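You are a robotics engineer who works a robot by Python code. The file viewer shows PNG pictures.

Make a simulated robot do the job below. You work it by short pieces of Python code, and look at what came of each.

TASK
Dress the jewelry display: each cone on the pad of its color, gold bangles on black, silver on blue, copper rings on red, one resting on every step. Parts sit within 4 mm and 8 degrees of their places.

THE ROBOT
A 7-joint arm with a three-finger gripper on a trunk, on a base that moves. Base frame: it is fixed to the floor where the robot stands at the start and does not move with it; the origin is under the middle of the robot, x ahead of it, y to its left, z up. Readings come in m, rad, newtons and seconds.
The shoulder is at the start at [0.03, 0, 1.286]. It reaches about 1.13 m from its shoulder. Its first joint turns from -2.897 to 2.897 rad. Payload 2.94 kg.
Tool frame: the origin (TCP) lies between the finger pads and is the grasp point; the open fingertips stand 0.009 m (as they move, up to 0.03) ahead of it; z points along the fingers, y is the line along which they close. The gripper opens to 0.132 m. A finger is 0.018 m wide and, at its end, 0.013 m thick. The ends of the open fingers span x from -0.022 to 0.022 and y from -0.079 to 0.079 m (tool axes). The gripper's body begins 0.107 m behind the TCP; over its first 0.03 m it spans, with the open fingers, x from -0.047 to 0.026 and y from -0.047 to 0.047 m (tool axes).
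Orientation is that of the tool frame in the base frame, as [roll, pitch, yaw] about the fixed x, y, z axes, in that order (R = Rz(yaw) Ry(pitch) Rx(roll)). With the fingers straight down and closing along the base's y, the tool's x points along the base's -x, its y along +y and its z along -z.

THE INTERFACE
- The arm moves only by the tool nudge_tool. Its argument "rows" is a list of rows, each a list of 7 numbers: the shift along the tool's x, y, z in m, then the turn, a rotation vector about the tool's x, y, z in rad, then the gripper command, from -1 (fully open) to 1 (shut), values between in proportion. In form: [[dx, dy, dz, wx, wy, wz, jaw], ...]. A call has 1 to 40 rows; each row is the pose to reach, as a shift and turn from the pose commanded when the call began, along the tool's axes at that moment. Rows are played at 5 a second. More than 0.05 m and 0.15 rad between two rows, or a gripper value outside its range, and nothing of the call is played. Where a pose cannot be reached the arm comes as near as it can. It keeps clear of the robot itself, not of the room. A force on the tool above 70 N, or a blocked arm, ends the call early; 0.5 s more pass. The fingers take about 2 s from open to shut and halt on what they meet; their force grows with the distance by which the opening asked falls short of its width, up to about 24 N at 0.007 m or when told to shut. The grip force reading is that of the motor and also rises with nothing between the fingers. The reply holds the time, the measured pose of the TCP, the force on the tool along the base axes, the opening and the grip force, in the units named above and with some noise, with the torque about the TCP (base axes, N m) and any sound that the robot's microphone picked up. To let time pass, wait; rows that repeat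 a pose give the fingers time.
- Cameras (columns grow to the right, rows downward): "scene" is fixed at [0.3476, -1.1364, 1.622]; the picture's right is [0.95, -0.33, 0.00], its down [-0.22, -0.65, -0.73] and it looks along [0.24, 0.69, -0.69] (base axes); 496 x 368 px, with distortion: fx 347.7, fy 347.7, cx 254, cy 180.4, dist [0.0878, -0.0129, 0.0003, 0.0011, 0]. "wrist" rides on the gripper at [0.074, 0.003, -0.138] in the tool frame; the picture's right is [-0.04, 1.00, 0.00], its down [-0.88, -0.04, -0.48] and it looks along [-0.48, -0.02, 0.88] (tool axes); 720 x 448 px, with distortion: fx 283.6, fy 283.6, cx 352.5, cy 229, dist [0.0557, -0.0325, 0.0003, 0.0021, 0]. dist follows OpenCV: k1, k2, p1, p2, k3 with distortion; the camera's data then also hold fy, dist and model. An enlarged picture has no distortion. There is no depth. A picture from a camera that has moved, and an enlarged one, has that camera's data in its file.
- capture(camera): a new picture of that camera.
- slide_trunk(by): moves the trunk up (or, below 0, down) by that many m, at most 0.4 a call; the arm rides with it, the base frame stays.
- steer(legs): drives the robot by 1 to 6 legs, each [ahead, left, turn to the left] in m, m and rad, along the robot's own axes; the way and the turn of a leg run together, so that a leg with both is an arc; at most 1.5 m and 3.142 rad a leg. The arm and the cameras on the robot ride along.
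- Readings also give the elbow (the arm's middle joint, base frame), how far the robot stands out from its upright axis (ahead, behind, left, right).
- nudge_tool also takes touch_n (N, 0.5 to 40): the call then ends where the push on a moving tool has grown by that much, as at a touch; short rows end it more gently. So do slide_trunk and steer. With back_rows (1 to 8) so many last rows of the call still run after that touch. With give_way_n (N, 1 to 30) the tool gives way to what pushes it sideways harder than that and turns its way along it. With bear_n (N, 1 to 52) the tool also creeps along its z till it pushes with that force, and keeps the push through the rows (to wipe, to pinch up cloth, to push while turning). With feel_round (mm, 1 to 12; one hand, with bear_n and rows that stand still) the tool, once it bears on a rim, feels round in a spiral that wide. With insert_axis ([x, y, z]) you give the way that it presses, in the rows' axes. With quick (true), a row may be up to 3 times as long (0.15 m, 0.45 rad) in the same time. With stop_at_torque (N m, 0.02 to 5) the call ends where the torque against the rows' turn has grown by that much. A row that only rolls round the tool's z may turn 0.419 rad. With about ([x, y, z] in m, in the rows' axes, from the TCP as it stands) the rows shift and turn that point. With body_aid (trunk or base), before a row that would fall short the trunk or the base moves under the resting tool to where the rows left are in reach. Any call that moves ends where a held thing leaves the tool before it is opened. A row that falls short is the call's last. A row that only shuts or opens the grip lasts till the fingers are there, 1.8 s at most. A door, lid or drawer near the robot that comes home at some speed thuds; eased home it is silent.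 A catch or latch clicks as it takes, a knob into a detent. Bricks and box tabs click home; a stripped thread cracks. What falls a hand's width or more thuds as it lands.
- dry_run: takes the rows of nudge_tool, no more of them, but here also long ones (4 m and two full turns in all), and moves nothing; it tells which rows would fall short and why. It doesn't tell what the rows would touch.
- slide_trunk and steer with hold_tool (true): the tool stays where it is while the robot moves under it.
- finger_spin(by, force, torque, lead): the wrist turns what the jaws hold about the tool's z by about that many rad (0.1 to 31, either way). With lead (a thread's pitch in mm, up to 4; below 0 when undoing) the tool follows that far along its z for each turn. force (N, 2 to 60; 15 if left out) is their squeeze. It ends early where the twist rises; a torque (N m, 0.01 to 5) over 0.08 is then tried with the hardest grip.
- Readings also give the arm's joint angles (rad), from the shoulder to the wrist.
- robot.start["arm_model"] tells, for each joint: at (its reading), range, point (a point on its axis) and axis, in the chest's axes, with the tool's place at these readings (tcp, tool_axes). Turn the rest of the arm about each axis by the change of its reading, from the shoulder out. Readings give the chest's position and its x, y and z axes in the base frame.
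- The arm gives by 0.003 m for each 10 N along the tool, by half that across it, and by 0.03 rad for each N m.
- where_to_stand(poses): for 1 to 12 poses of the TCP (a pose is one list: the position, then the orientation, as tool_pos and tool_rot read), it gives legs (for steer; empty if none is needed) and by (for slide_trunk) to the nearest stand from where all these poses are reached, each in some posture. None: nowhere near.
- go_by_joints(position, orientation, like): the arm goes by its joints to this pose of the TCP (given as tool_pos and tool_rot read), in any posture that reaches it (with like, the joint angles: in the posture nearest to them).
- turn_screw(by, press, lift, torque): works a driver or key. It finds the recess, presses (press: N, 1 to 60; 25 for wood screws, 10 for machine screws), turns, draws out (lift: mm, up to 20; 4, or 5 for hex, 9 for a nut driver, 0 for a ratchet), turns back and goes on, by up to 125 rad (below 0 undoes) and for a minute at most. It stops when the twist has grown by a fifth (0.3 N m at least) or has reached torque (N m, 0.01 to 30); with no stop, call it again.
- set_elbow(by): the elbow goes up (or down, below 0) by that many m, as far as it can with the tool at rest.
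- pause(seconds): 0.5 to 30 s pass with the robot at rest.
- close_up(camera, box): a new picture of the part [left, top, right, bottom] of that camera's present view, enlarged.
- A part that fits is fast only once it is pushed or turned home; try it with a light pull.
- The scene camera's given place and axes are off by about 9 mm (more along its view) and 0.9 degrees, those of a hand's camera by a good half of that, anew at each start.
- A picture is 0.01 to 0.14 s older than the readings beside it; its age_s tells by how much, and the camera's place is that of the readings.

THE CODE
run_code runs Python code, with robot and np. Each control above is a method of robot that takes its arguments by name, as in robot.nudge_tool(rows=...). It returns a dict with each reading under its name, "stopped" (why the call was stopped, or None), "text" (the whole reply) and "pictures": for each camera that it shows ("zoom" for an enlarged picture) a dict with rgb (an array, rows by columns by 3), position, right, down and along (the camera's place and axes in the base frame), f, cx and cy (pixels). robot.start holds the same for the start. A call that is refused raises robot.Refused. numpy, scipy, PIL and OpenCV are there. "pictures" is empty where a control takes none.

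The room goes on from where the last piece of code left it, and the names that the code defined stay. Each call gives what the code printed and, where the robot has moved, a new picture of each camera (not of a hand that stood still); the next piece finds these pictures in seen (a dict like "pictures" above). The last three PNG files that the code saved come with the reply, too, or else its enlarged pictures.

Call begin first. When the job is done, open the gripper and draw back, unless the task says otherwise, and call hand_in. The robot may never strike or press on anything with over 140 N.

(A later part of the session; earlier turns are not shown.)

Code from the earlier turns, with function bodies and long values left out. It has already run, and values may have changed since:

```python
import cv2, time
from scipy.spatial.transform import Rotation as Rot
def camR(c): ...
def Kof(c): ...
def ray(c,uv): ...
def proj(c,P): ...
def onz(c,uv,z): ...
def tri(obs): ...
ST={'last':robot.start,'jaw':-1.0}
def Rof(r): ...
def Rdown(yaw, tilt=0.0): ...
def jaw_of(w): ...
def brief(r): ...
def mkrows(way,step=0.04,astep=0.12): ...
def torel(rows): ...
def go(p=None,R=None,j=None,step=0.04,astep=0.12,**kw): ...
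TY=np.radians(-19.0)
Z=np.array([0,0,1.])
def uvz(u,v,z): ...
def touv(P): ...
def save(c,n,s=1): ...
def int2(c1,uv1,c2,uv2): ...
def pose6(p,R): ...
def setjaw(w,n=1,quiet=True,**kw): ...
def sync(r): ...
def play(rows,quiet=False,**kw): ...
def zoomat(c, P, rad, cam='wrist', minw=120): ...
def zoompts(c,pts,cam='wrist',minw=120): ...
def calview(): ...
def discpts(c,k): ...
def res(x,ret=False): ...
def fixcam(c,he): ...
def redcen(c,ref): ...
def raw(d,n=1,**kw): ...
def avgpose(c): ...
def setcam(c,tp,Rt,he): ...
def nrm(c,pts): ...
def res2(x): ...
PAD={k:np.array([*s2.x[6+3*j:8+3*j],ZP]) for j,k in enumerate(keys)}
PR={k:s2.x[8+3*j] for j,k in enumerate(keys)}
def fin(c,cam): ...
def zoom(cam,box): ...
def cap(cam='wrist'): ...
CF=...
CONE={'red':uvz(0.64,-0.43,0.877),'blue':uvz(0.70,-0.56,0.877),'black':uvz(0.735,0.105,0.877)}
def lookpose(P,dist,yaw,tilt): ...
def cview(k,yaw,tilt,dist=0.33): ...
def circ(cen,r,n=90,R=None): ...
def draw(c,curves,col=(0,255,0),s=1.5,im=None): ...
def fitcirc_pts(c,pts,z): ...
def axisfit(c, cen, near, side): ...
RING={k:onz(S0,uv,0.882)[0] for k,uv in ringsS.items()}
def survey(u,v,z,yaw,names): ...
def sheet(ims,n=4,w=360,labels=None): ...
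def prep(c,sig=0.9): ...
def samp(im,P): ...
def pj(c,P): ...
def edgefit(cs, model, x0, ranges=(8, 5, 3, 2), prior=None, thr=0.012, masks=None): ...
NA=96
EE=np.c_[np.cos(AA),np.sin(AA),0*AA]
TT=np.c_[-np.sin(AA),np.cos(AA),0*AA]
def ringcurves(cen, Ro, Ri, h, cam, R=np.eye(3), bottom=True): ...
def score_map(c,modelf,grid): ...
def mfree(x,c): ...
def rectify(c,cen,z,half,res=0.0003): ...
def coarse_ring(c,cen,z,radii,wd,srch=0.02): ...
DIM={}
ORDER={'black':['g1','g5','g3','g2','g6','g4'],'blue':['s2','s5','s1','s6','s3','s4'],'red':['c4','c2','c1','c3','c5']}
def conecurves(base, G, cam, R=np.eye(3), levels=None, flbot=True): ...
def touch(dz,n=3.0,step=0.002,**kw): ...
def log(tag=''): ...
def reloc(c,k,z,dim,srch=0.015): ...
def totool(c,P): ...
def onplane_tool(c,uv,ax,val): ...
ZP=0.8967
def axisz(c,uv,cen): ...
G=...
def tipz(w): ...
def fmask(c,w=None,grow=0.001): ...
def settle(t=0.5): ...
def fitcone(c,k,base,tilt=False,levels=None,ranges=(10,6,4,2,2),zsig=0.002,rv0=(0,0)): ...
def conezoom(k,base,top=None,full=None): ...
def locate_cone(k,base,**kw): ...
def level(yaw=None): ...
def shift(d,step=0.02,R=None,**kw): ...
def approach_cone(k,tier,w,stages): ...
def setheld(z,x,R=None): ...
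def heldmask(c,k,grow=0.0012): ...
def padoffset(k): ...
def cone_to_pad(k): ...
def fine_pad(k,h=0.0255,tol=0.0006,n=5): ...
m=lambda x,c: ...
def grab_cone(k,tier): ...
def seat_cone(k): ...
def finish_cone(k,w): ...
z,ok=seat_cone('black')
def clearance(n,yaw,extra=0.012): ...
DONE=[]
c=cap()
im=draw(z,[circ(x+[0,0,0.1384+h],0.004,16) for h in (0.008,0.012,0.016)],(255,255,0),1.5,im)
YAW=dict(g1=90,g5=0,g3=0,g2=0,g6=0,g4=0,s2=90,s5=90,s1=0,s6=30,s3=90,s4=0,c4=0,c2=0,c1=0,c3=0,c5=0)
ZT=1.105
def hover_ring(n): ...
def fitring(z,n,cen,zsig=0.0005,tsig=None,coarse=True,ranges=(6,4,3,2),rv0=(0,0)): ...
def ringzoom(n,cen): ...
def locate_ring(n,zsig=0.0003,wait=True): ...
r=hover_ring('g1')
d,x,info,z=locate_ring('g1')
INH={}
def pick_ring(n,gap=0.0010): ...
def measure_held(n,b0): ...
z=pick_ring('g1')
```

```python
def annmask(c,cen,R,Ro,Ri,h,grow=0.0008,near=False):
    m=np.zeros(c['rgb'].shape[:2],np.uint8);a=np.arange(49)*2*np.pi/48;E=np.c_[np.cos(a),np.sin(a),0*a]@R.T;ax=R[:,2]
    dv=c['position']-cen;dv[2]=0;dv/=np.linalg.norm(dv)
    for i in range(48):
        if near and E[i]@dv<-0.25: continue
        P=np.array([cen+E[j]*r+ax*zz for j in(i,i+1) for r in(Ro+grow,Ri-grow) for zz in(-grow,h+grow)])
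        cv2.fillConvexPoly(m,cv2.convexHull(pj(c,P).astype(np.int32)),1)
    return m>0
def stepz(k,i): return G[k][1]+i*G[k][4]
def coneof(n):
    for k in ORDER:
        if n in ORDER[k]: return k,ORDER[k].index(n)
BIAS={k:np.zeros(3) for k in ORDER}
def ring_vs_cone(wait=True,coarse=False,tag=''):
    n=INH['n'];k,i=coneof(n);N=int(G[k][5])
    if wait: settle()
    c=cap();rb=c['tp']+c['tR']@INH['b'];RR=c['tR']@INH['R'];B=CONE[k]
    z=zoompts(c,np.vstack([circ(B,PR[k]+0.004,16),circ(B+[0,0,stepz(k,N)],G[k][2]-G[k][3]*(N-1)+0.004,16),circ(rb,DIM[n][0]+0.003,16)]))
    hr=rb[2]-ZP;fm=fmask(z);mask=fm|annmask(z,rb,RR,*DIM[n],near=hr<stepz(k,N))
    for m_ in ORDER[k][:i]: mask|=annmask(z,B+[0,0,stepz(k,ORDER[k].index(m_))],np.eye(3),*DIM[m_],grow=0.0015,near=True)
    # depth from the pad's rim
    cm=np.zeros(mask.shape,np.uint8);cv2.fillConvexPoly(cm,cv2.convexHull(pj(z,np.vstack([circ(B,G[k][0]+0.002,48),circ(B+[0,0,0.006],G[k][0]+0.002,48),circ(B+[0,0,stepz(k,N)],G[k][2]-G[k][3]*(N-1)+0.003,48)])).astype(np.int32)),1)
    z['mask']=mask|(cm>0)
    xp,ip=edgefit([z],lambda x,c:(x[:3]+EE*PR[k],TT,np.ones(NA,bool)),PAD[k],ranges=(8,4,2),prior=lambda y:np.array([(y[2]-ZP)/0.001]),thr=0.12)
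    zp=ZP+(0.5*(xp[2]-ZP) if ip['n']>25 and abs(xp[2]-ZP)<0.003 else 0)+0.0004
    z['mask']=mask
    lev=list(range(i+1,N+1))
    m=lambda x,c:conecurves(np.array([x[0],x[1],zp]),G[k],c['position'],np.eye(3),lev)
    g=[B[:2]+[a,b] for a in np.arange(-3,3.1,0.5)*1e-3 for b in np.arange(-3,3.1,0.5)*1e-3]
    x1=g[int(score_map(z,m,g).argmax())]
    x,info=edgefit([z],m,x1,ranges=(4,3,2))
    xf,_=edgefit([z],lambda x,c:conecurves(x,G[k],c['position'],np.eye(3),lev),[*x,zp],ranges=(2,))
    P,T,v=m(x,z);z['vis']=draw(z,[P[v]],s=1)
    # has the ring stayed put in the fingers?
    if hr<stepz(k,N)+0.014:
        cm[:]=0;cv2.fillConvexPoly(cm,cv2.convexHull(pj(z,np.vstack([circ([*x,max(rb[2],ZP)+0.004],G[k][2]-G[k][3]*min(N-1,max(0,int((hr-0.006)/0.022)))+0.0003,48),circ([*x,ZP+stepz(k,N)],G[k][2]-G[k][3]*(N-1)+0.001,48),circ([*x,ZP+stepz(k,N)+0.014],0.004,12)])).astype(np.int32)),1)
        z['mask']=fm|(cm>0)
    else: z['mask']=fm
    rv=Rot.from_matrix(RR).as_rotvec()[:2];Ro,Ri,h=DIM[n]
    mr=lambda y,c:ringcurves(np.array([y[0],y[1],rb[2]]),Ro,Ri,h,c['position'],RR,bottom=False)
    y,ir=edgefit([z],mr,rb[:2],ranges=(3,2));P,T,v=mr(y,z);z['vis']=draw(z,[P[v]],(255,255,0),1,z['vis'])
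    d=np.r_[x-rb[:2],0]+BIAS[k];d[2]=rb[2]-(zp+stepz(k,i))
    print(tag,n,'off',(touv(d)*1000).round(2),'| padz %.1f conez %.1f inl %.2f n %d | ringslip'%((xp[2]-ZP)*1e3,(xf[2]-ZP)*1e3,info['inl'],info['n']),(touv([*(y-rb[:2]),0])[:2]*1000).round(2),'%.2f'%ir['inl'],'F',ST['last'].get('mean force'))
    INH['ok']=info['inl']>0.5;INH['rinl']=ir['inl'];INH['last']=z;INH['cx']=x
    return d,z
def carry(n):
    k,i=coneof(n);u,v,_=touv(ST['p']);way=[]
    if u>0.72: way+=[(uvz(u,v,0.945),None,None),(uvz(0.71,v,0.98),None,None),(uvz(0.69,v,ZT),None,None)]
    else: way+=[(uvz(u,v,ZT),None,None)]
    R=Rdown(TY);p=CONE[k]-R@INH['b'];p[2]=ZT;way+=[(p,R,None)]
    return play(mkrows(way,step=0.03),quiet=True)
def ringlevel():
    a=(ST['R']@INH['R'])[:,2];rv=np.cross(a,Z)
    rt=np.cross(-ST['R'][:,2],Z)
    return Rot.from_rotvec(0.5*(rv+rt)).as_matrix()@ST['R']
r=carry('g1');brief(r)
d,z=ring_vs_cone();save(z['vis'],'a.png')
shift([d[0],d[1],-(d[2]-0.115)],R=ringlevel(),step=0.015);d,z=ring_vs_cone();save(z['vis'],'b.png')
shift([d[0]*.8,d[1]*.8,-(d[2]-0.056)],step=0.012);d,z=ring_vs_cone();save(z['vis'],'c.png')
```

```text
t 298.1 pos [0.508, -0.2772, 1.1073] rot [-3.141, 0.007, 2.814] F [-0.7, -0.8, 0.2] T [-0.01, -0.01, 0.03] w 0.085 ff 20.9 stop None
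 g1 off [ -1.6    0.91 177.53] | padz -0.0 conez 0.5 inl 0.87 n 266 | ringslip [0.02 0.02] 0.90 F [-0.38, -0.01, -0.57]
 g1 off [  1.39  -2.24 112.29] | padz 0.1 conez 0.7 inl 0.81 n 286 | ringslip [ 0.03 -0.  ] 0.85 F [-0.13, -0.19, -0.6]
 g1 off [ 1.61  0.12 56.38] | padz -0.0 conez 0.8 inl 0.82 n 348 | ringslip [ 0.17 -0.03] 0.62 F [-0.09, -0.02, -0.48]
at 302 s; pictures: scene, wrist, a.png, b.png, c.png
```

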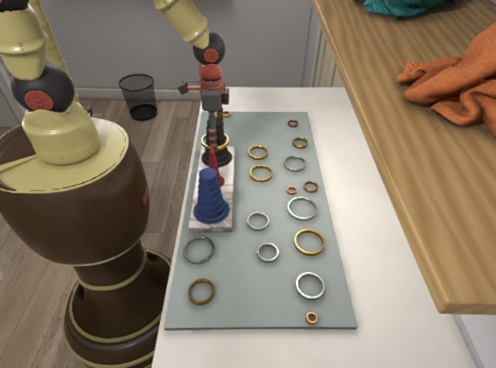

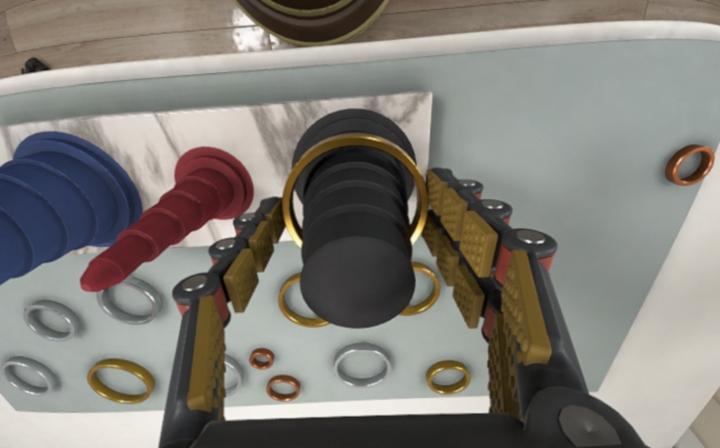

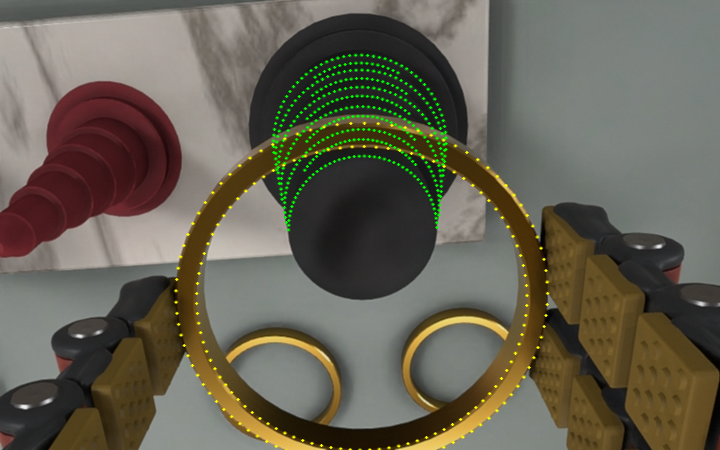

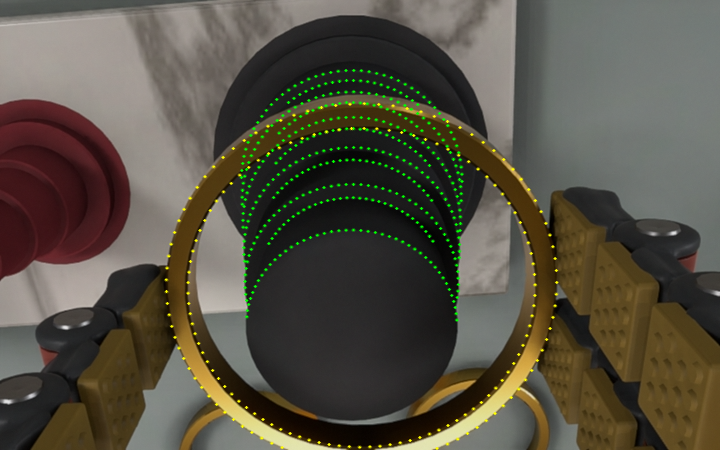

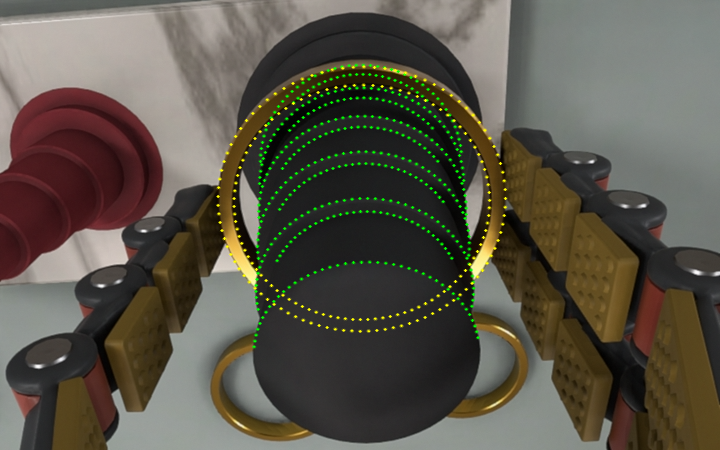

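```python
def fine_ring(h=0.0245,tol=0.0004,nmax=8):
    d,z=ring_vs_cone(wait=False)
    for it in range(nmax):
        e=np.hypot(*d[:2])
        if e<tol+0.00003*it and abs(d[2]-h)<0.0013: return d,z,True
        dz=-(d[2]-h)*0.8
        if e>0.0015: dz=max(dz,0) if d[2]<h+0.004 else dz
        raw([d[0]*0.8,d[1]*0.8,dz],2);d,z=ring_vs_cone(tag='fine')
    return d,z,False
r=play(mkrows([(ST['p']+[d[0]*.7,d[1]*.7,-(d[2]-0.027)],None,None)],step=0.005),quiet=True,touch_n=3);brief(r);settle()
d,z,ok=fine_ring();print(ok);save(z['vis'],'a.png',1.5)
s0=cap('scene');save(zoompts(s0,[CONE['black']+[0,0,0.07],CONE['black']-[0,0,0.01]],'scene'),'b.png',2)
```

```text
t 304.3 pos [0.5103, -0.2749, 0.9565] rot [-3.141, -0.008, 2.814] F [0.5, -0.9, 1.1] T [-0.02, -0.03, -0.01] w 0.085 ff 20.6 stop None
 g1 off [-2.37 -0.67 26.91] | padz -0.8 conez 0.2 inl 0.87 n 331 | ringslip [-0.34 -0.11] 0.75 F [0.13, -0.05, -0.59]
fine g1 off [ 0.53  0.49 27.  ] | padz 0.1 conez 1.3 inl 0.76 n 364 | ringslip [-0.38 -0.07] 0.69 F [0.04, -0.2, -0.51]
fine g1 off [ 0.17 -0.51 25.55] | padz -0.0 conez 1.0 inl 0.84 n 363 | ringslip [-0.36 -0.13] 0.69 F [-0.05, -0.08, -0.37]
fine g1 off [-0.2  -0.38 24.8 ] | padz 0.2 conez 1.2 inl 0.77 n 357 | ringslip [-0.3  -0.11] 0.71 F [-0.09, -0.07, -0.45]
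True
at 308 s; pictures: scene, wrist, a.png, b.png
```

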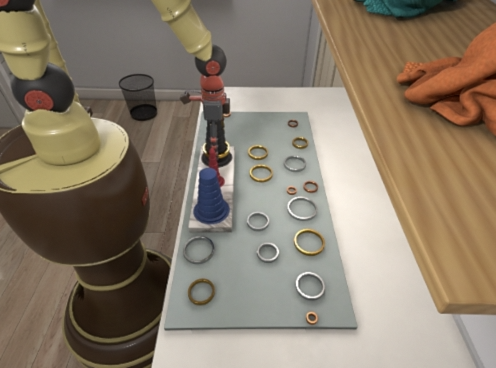

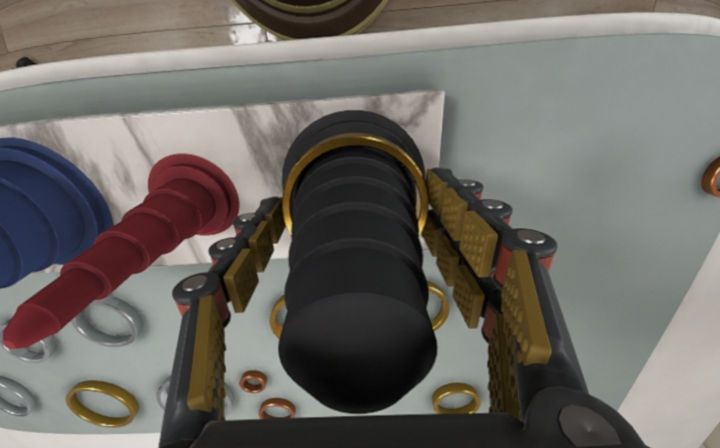

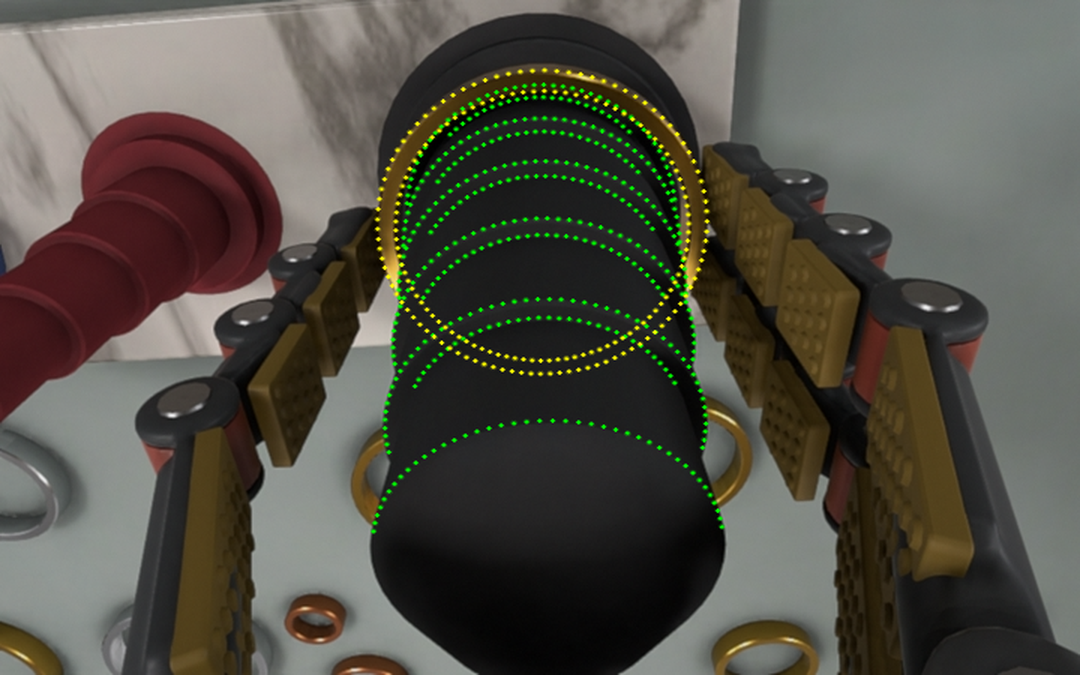

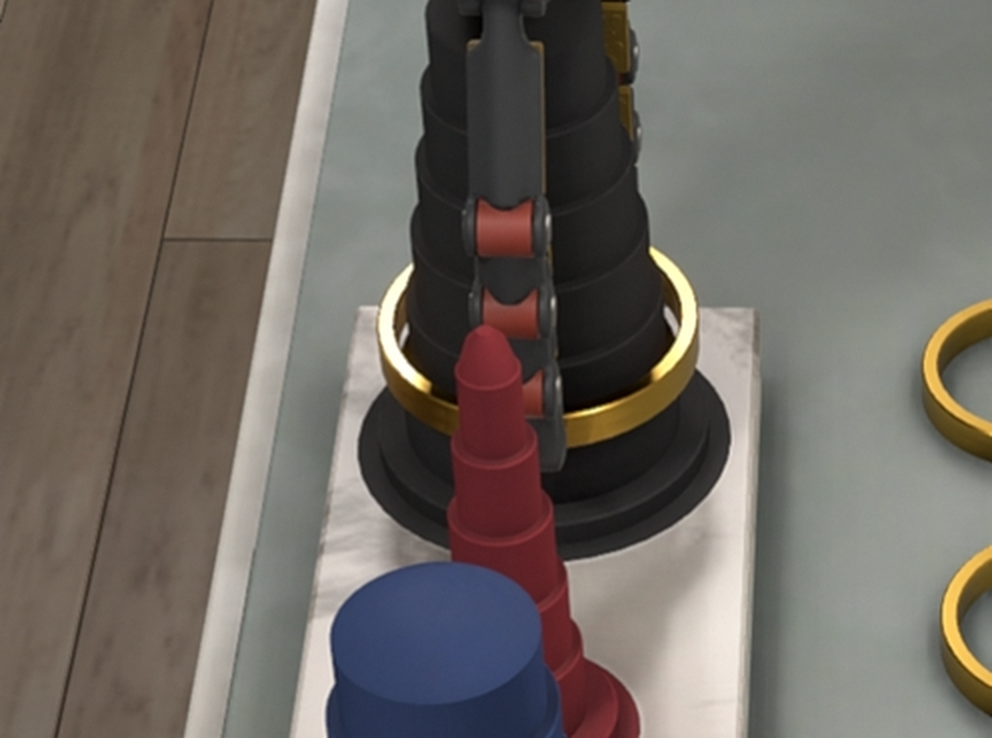

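```python
r=touch(-(d[2]-0.0155),2.5,step=0.0015);brief(r)
d,z=ring_vs_cone();save(z['vis'],'a.png')
s0=cap('scene');save(zoompts(s0,[CONE['black']+[0,0,0.07],CONE['black']-[0,0,0.01]],'scene'),'b.png',1.5)
```

```text
t 310.2 pos [0.5072, -0.2759, 0.9445] rot [-3.141, -0.008, 2.814] F [-0.4, -0.6, -1.2] T [0.05, -0.02, -0.02] w 0.085 ff 20.7 stop None
 g1 off [ 1.07  0.08 15.17] | padz -0.1 conez 0.9 inl 0.80 n 381 | ringslip [-0.21 -0.13] 0.85 F [0.25, -0.16, -0.74]
at 311 s; pictures: scene, wrist, a.png, b.png
```

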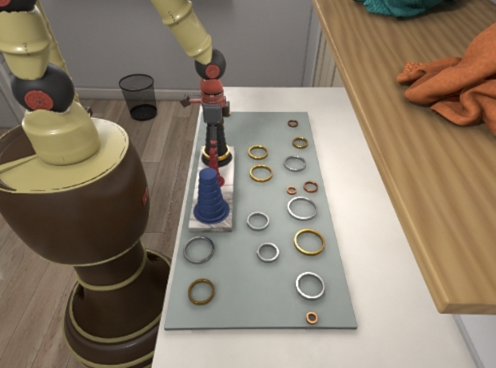

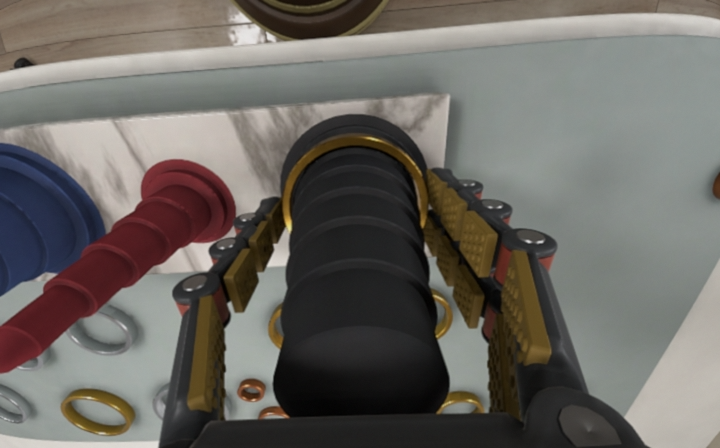

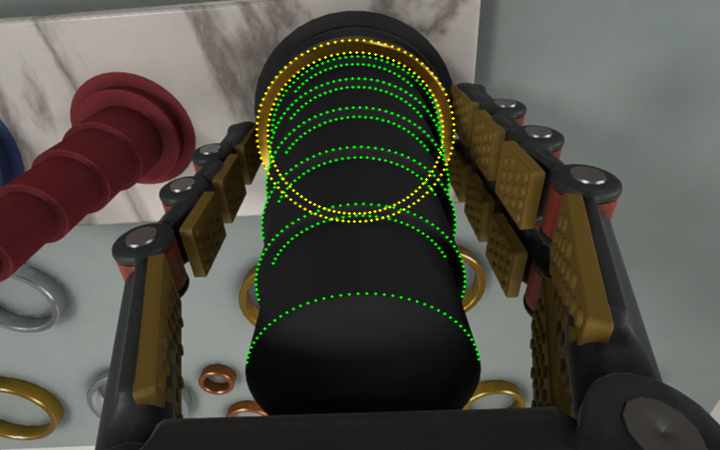

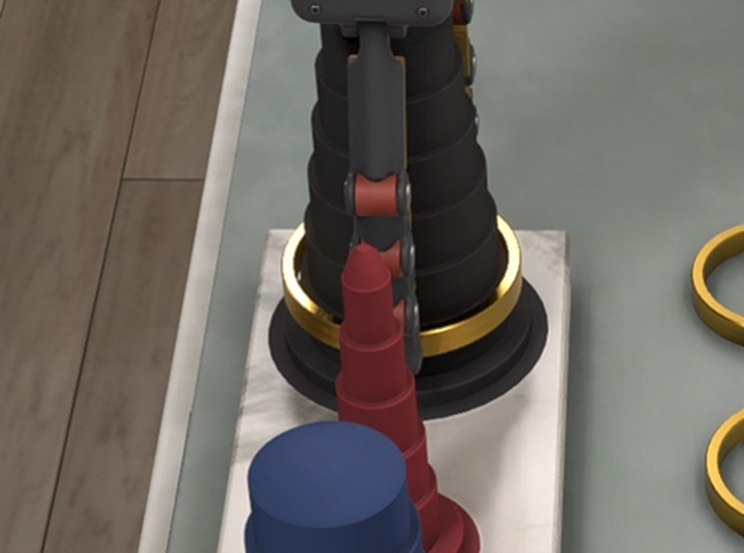

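```python
raw([d[0]*0.8,d[1]*0.8,0],2);d,z=ring_vs_cone()
r=touch(-0.008,2.5,step=0.001);brief(r)
d,z=ring_vs_cone();save(z['vis'],'a.png')
```

```text
g1 off [ 1.17  0.19 14.89] | padz -0.2 conez 1.0 inl 0.81 n 382 | ringslip [-0.16 -0.12] 0.85 F [-0.11, -0.07, -0.67]
t 314.3 pos [0.5086, -0.2771, 0.9405] rot [-3.141, -0.01, 2.814] F [-0.6, 1.3, 1.0] T [-0.06, -0.03, 0.0] w 0.085 ff 21.2 stop stopped in row 7: the force on the tool changed by as much as was asked; the commanded pose now lies on the row's line, as far along as the tool got
 g1 off [-0.34  0.51 10.6 ] | padz 0.1 conez 1.2 inl 0.74 n 335 | ringslip [-0.26 -0.13] 0.93 F [-1.17, 0.71, 1.09]
at 315 s; pictures: scene, wrist, a.png
```

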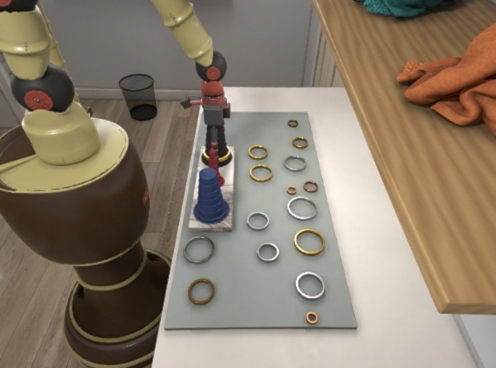

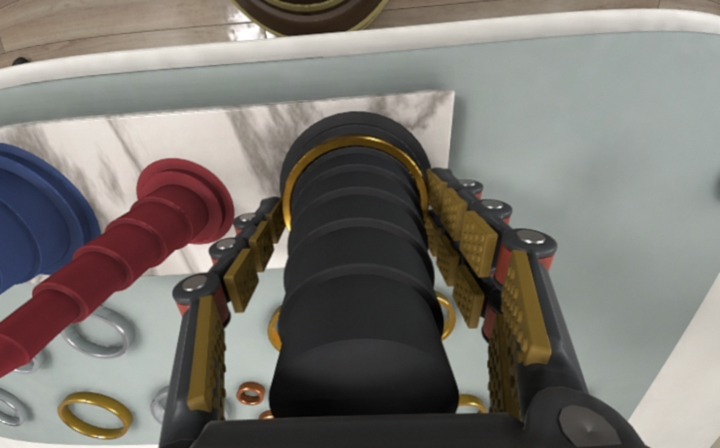

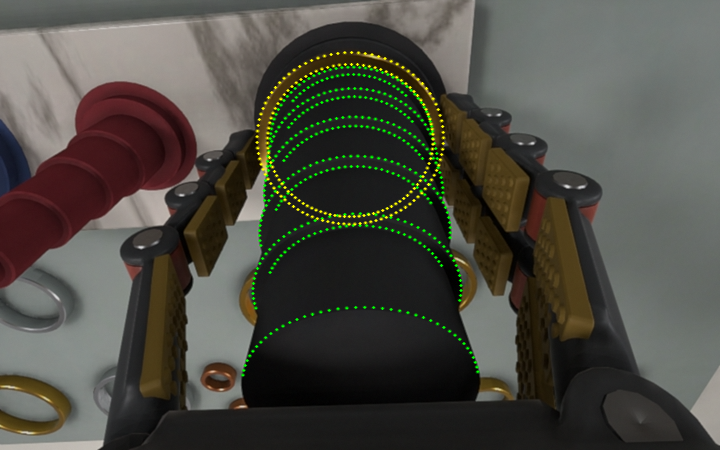

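```python
def check_ring(n,c=None):
    k,i=coneof(n);B=CONE[k];N=int(G[k][5]);c=c or cap();cen=B+[0,0,stepz(k,i)+0.0004]
    z=zoompts(c,np.vstack([circ(cen,DIM[n][0]+0.012,16),circ(cen+[0,0,0.025],DIM[n][0]+0.006,16)]))
    cm=np.zeros(z['rgb'].shape[:2],np.uint8)
    for j in range(i,N):
        rr=G[k][2]-j*G[k][3]+0.0004
        cv2.fillConvexPoly(cm,cv2.convexHull(pj(z,np.vstack([circ(B+[0,0,max(stepz(k,j),stepz(k,i)+DIM[n][2])],rr,48),circ(B+[0,0,stepz(k,j+1)],rr,48)])).astype(np.int32)),1)
    cv2.fillConvexPoly(cm,cv2.convexHull(pj(z,np.vstack([circ(B+[0,0,stepz(k,N)],rr,48),circ(B+[0,0,stepz(k,N)+0.015],0.004,12)])).astype(np.int32)),1)
    z['mask']=fmask(z)|(cm>0)
    Ro,Ri,h=DIM[n]
    def m(x,c):
        P,T,v=ringcurves(x[:3],Ro,Ri,h,c['position']);v[3*NA:]=False;return P,T,v
    x,info=edgefit([z],m,cen,ranges=(8,5,3,2),prior=lambda y:np.array([(y[2]-cen[2])/0.001]))
    P,T,v=m(cen,z);q=pj(z,P).astype(int);H,W=cm.shape;v&=~z['mask'][np.clip(q[:,1],0,H-1),np.clip(q[:,0],0,W-1)]
    z['vis']=draw(z,[P[v][::3]],s=1)
    print('rest',n,(touv(x-cen)*1000).round(1),'inl %.2f n %d'%(info['inl'],info['n']))
    return z,x-cen,info
def release(n):
    k,i=coneof(n);D=2*DIM[n][0]
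    r=setjaw(D+0.012,3);
    if 'sound' in r['text'] or 'hear' in r['text']: print(r['text'])
    shift([0,0,0.035],step=0.012)
    settle();z,e,info=check_ring(n)
    shift([0,0,ZT-ST['p'][2]],step=0.025)
    s0=cap('scene');cen=CONE[k]+[0,0,stepz(k,i)];sz=zoompts(s0,[cen+[0,0,0.06],cen-[0,0,0.03]],'scene')
    DONE.append(n);return z,sz,e,info
raw((0,0,0.001),2)
z,sz,e,info=release('g1');save(z['vis'],'a.png');save(sz,'b.png',1.5)
```

```text
rest g1 [ 0.7 -1.2  2. ] inl 0.79 n 75
at 320 s; pictures: scene, wrist, a.png, b.png
```

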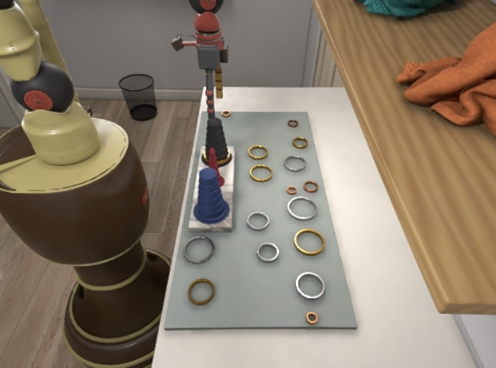

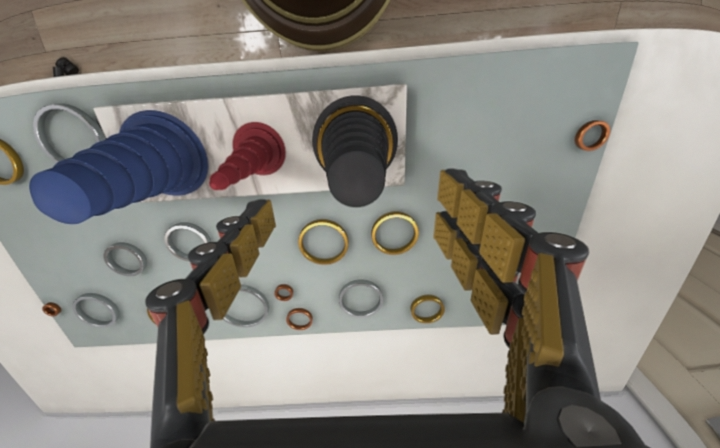

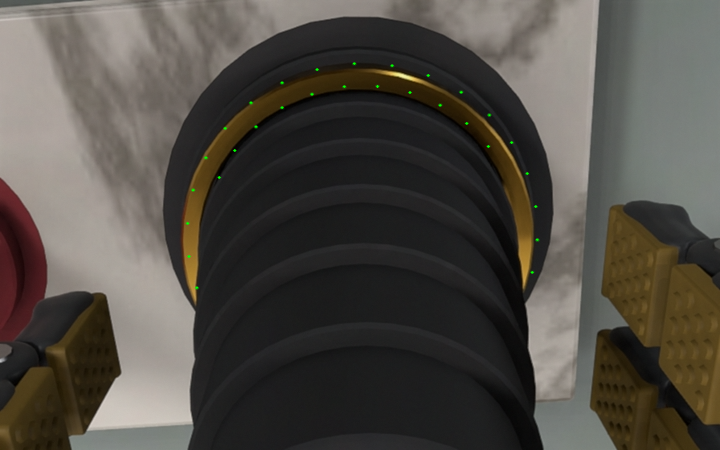

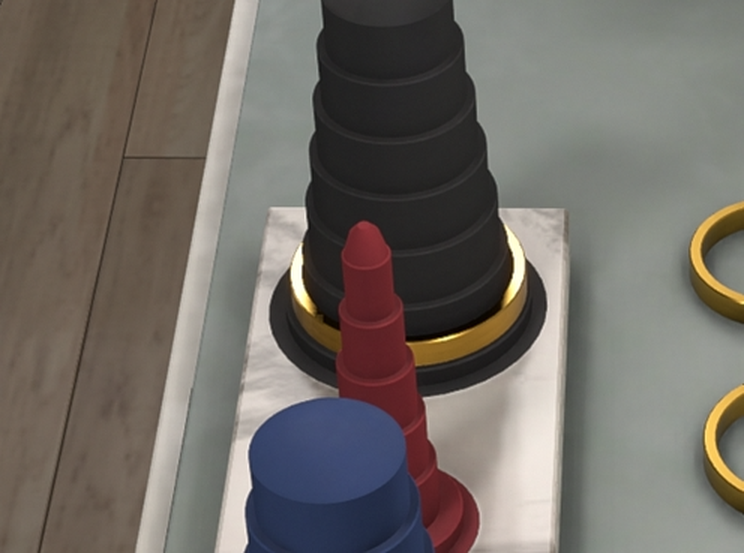

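```python
def shelfgap():
    r=ST['last'];e=touv(r['elbow'])[[0,2]];w=touv(ST['p']-ST['R'][:,2]*0.268)[[0,2]];c=np.array([0.815,1.365])
    t=np.clip((c-w)@(e-w)/((e-w)@(e-w)),0,1);return round(float(np.linalg.norm(w+t*(e-w)-c)),3)
def sideview(k,name,c=None):
    c=c or cap();z=zoompts(c,np.vstack([circ(CONE[k],PR[k],12),circ(CONE[k]+[0,0,0.14],0.02,12)]));save(z,name,1.5);return z
r=go(uvz(0.60,-0.27,ZT),Rdown(TY),step=0.03,quiet=True);settle();z,e,info=check_ring('g1');save(z['vis'],'b.png',1.5)
r=hover_ring('g5');brief(r);print(r['joint angles'],shelfgap())
d,x,info,z=locate_ring('g5');save(z['vis'],'a.png')
```

```text
rest g1 [1.6 0.5 0.1] inl 0.86 n 116
t 326.7 pos [0.6614, -0.6614, 0.9465] rot [3.138, -0.001, 2.808] F [0.2, 0.5, -0.4] T [0.02, 0.02, 0.02] w 0.0936 ff 0.1 stop None
[0.314, 0.665, 0.339, 1.239, 0.005, 0.895, -0.316] 0.11
g5 ring-tcp [  1.2  -3.  -74.5] zfit 0.8721 eb -0.15 inl 0.88 med 0.28
at 327 s; pictures: scene, wrist, b.png, a.png
```

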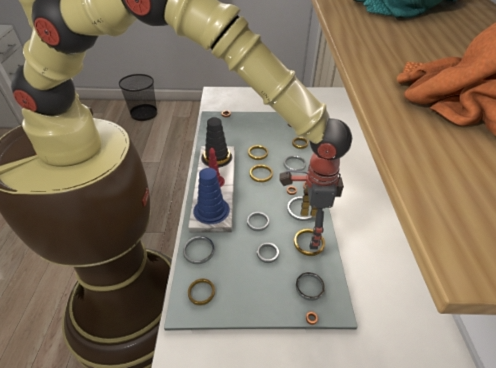

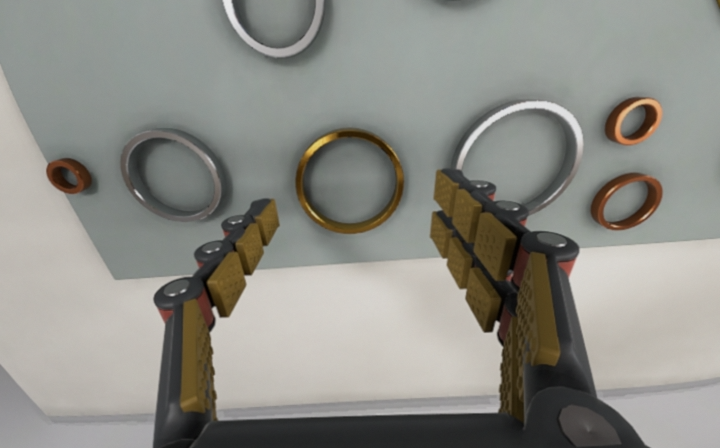

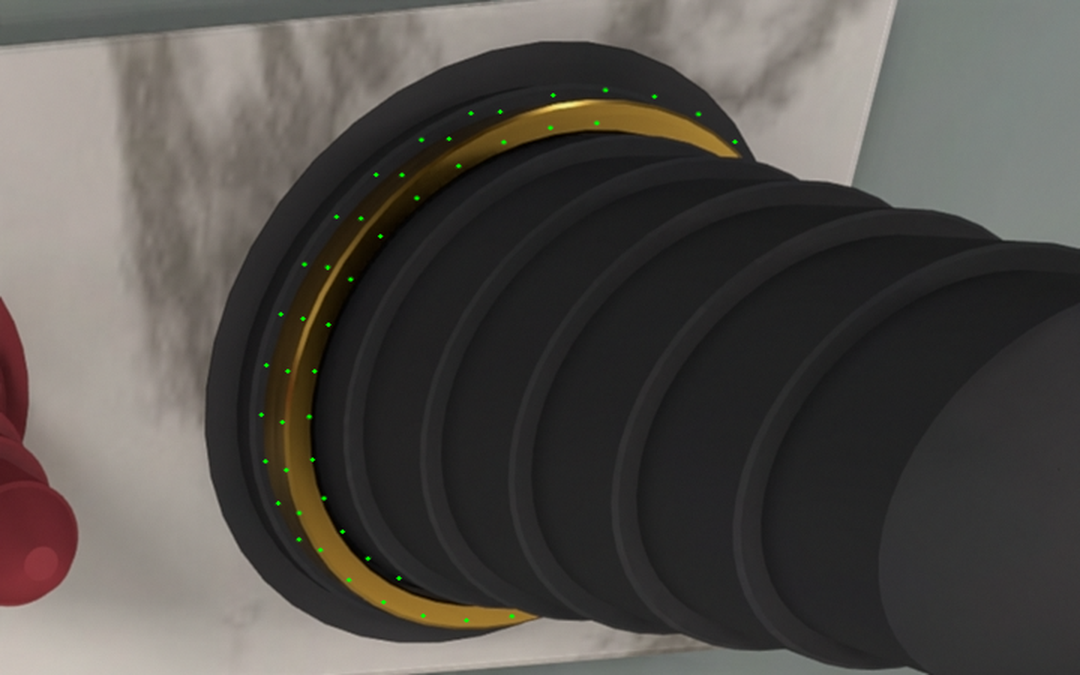

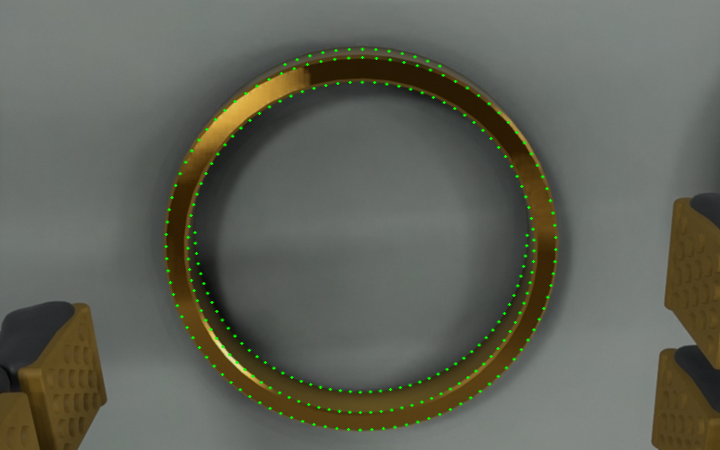

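```python
def lower_ring(n):
    k,i=coneof(n)
    d,z=ring_vs_cone(tag='top')
    if not INH['ok'] or INH['rinl']<0.4 or np.hypot(*d[:2])>0.008: raise Exception('check view')
    R=ringlevel();R=Rot.from_rotvec(0.6*Rot.from_matrix(R@ST['R'].T).as_rotvec()).as_matrix()@ST['R']
    if d[2]>0.12:
        shift([d[0],d[1],-(d[2]-0.095)],R=R,step=0.015);d,z=ring_vs_cone(tag='mid');R=None
        if not INH['ok']: raise Exception('check view')
    shift([d[0]*.8,d[1]*.8,-(d[2]-0.050)],R=R,step=0.012);d,z=ring_vs_cone(tag='50')
    for h in (0.038,0.0265):
        for it in range(3):
            if np.hypot(*d[:2])<0.0016: break
            raw([d[0]*.7,d[1]*.7,0],2);d,z=ring_vs_cone(tag='adj')
        if not INH['ok']: raise Exception('check view')
        r=play(mkrows([(ST['p']+[d[0]*.6,d[1]*.6,-(d[2]-h)],None,None)],step=0.004),quiet=True,touch_n=3)
        if r['stopped']: brief(r)
        d,z=ring_vs_cone(tag='%d'%(h*1000))
    d,z,ok=fine_ring()
    if not ok and np.hypot(*d[:2])>0.0009: raise Exception('not aligned')
    return d
def engage(n,d):
    k,i=coneof(n)
    r=touch(-(d[2]-0.017),2.5,step=0.002)
    if r['stopped']: brief(r)
    d,z=ring_vs_cone(tag='in')
    if d[2]>0.0195: return d,False
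    hmin=0.0125 if (i==0 and k!='red') else 0.0005
    for it in range(4):
        if d[2]<hmin+0.0018: break
        r=play(mkrows([(ST['p']+[d[0]*.6,d[1]*.6,-(d[2]-hmin)],None,None)],step=0.002),quiet=True,touch_n=3.5)
        if r['stopped']: brief(r)
        d,z=ring_vs_cone(tag='down')
    return d,d[2]<hmin+0.003
z=pick_ring('g5');save(z['vis'],'c.png')
carry('g5');d=lower_ring('g5');d,ok=engage('g5',d);print(ok);save(INH['last']['vis'],'a.png')
```

```text
g5 ring-tcp [  0.4  -2.9 -73.2] zfit 0.8734 eb -0.15 inl 0.82 med 0.45
g5 ring-tcp [  1.3   1.6 -38.2] zfit 0.873 eb -0.15 inl 0.81 med 0.49
g5 ring-tcp [  0.6   0.2 -27.5] zfit 0.8726 eb -0.14 inl 0.81 med 0.51
grip w 0.0786 D 0.0796 ff 23.9 F [0.16, -0.11, 0.6]
gripped [-0.73  0.41 28.13] 0.82
held [-0.84  0.47 28.47] eb -0.14 tilt [-0.0108 -0.0053] {'med': 0.2444170243797295, 'inl': 0.9128630705394191, 'n': 241} w 0.0786 23.9
top g5 off [  3.04   1.21 150.35] | padz -0.3 conez 0.7 inl 0.87 n 206 | ringslip [ 0.14 -0.09] 0.82 F [0.05, -0.55, -0.69]
mid g5 off [-0.28 -1.08 96.12] | padz 0.2 conez 1.0 inl 0.86 n 229 | ringslip [ 0.08 -0.11] 0.84 F [0.26, -0.09, -0.35]
50 g5 off [-1.87 -2.4  49.77] | padz -0.1 conez 0.7 inl 0.88 n 245 | ringslip [-0.   -0.14] 0.70 F [-0.05, -0.09, -0.41]
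adj g5 off [ 0.53 -0.42 49.65] | padz 0.1 conez 0.9 inl 0.83 n 257 | ringslip [-0.   -0.02] 0.58 F [0.1, 0.1, -0.41]
38 g5 off [ 0.07  0.75 38.17] | padz 0.2 conez 1.1 inl 0.89 n 279 | ringslip [0.03 0.14] 0.56 F [0.2, -0.09, -0.39]
26 g5 off [ 0.35  0.05 25.69] | padz -0.4 conez 0.3 inl 0.90 n 288 | ringslip [-0.11 -0.01] 0.55 F [-0.23, 0.1, -0.69]
 g5 off [ 0.35  0.05 25.67] | padz -0.4 conez 0.3 inl 0.90 n 288 | ringslip [-0.12 -0.03] 0.55 F [-0.23, 0.1, -0.69]
in g5 off [ 0.12  0.67 16.22] | padz -0.9 conez -0.1 inl 0.91 n 280 | ringslip [ 0.03 -0.3 ] 0.67 F [0.18, 0.37, -0.63]
down g5 off [-0.67  0.73  1.51] | padz -0.4 conez 0.4 inl 0.87 n 301 | ringslip [ 0.39 -0.87] 0.69 F [-0.02, 0.55, -0.62]
True
at 355 s; pictures: scene, wrist, c.png, a.png
```

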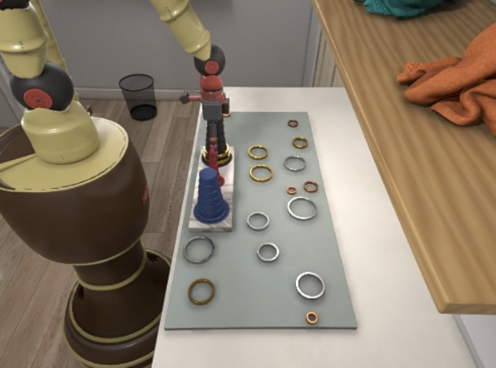

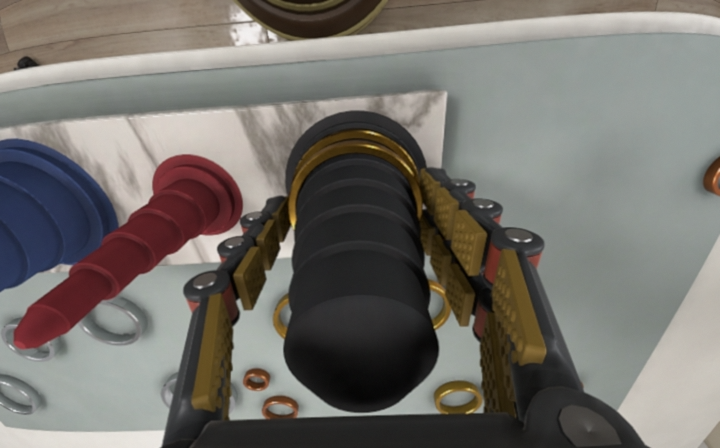

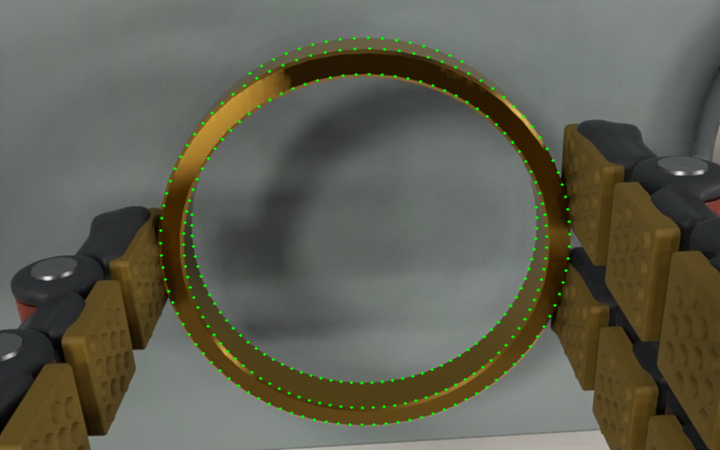

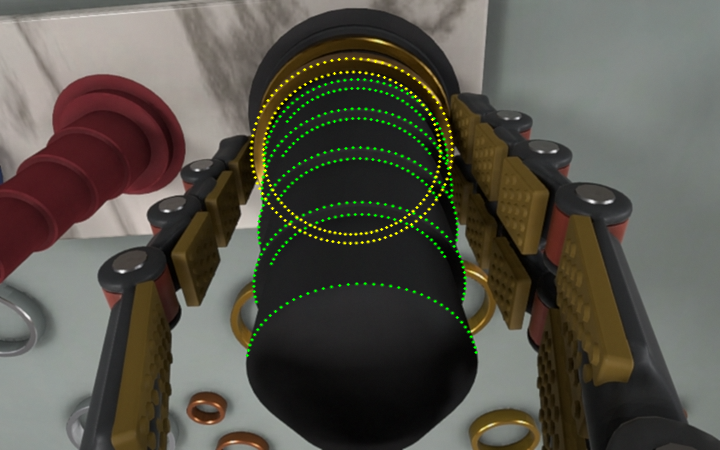

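```python
z,sz,e,info=release('g5');ims=[z['vis'],sz['rgb']]
def do_ring(n):
    r=hover_ring(n)
    if ST['bad']: raise Exception('move')
    print('shelf gap',shelfgap(),r['joint angles'])
    zh=pick_ring(n);D=2*DIM[n][0]
    if abs(ST['last']['grip_width']-D)>0.004 or ST['last']['finger_force']<10: save(zh['vis'],'a.png');raise Exception('grip')
    carry(n)
    if ST['bad']: raise Exception('move')
    d=lower_ring(n);d,ok=engage(n,d);zl=INH['last']
    if not ok: save(zl['vis'],'a.png');raise Exception('not down')
    z,sz,e,info=release(n)
    return [zh['vis'],zl['vis'],z['vis'],sz['rgb']]
save(sheet(ims,n=2,w=720),'b.png')
save(sheet(do_ring('g3'),n=2,w=720),'a.png')
```

```text
rest g5 [ 0.8 -0.8  1.9] inl 0.77 n 83
shelf gap 0.179 [-0.086, 0.291, 0.538, 1.665, -0.005, 0.641, 0.086]
g3 ring-tcp [  0.3   0.8 -71.6] zfit 0.8729 eb -0.18 inl 0.73 med 0.56
g3 ring-tcp [  1.6  -0.  -39.4] zfit 0.8729 eb -0.15 inl 0.79 med 0.41
g3 ring-tcp [  1.   -1.  -29.5] zfit 0.8739 eb -0.14 inl 0.85 med 0.41
g3 ring-tcp [  0.    0.1 -28.8] zfit 0.8732 eb -0.16 inl 0.83 med 0.45
grip w 0.0718 D 0.0735 ff 23.5 F [-0.22, 0.18, 0.08]
gripped [-0.01 -0.04 28.68] 0.83
held [-0.18  0.02 28.81] eb -0.03 tilt [-0.0033  0.0005] {'med': 0.25487687853132573, 'inl': 0.95, 'n': 239} w 0.0718 23.6
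top g3 off [  0.89  -1.2  130.69] | padz -0.5 conez 1.1 inl 0.90 n 142 | ringslip [-0.04  0.02] 0.93 F [-0.13, -0.05, -0.33]
mid g3 off [ 1.23 -0.56 94.74] | padz -0.3 conez 0.0 inl 0.85 n 155 | ringslip [-0.04 -0.01] 0.99 F [-0.03, 0.12, -0.22]
50 g3 off [ 0.68  0.17 50.6 ] | padz 0.8 conez 1.1 inl 0.84 n 180 | ringslip [0.04 0.01] 0.75 F [-0.05, -0.05, -0.49]
38 g3 off [-0.46  0.13 38.5 ] | padz -0.2 conez 0.3 inl 0.89 n 199 | ringslip [-0.03  0.13] 0.56 F [-0.15, 0.15, -0.47]
26 g3 off [-0.33  0.13 26.07] | padz -0.2 conez 0.6 inl 0.90 n 196 | ringslip [-0.27  0.23] 0.53 F [-0.32, 0.14, -0.18]
 g3 off [-0.32  0.14 26.1 ] | padz -0.2 conez 0.5 inl 0.90 n 199 | ringslip [-0.21  0.31] 0.64 F [-0.32, 0.14, -0.18]
fine g3 off [ 1.07  0.15 25.31] | padz 0.2 conez 0.9 inl 0.89 n 215 | ringslip [-0.04  0.29] 0.52 F [0.12, -0.19, -0.47]
fine g3 off [-0.08 -0.85 24.36] | padz -0.3 conez 0.3 inl 0.88 n 202 | ringslip [-0.16 -0.32] 0.60 F [-0.07, -0.04, -0.2]
fine g3 off [-0.14  0.15 24.65] | padz -0.1 conez 0.4 inl 0.89 n 200 | ringslip [-0.16  0.32] 0.56 F [0.22, -0.46, -0.21]
in g3 off [-0.57  0.07 16.45] | padz -0.4 conez 0.3 inl 0.91 n 208 | ringslip [ 0.6  -0.54] 0.67 F [-0.15, 0.42, -0.09]
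t 388.3 pos [0.5072, -0.2762, 0.9775] rot [3.14, -0.002, 2.809] F [-0.9, -0.2, -1.2] T [-0.04, 0.05, -0.01] w 0.0718 ff 23.0 stop stopped in row 8: the force on the tool changed by as much as was asked; the commanded pose now lies on the row's line, as far along as the tool got
down g3 off [0.2  0.46 2.  ] | padz -0.1 conez 0.7 inl 0.89 n 236 | ringslip [ 0.47 -0.7 ] 0.80 F [-0.07, -0.25, -0.51]
rest g3 [-0.3 -1.2  1.6] inl 0.67 n 106
at 393 s; pictures: scene, wrist, b.png, a.png
```

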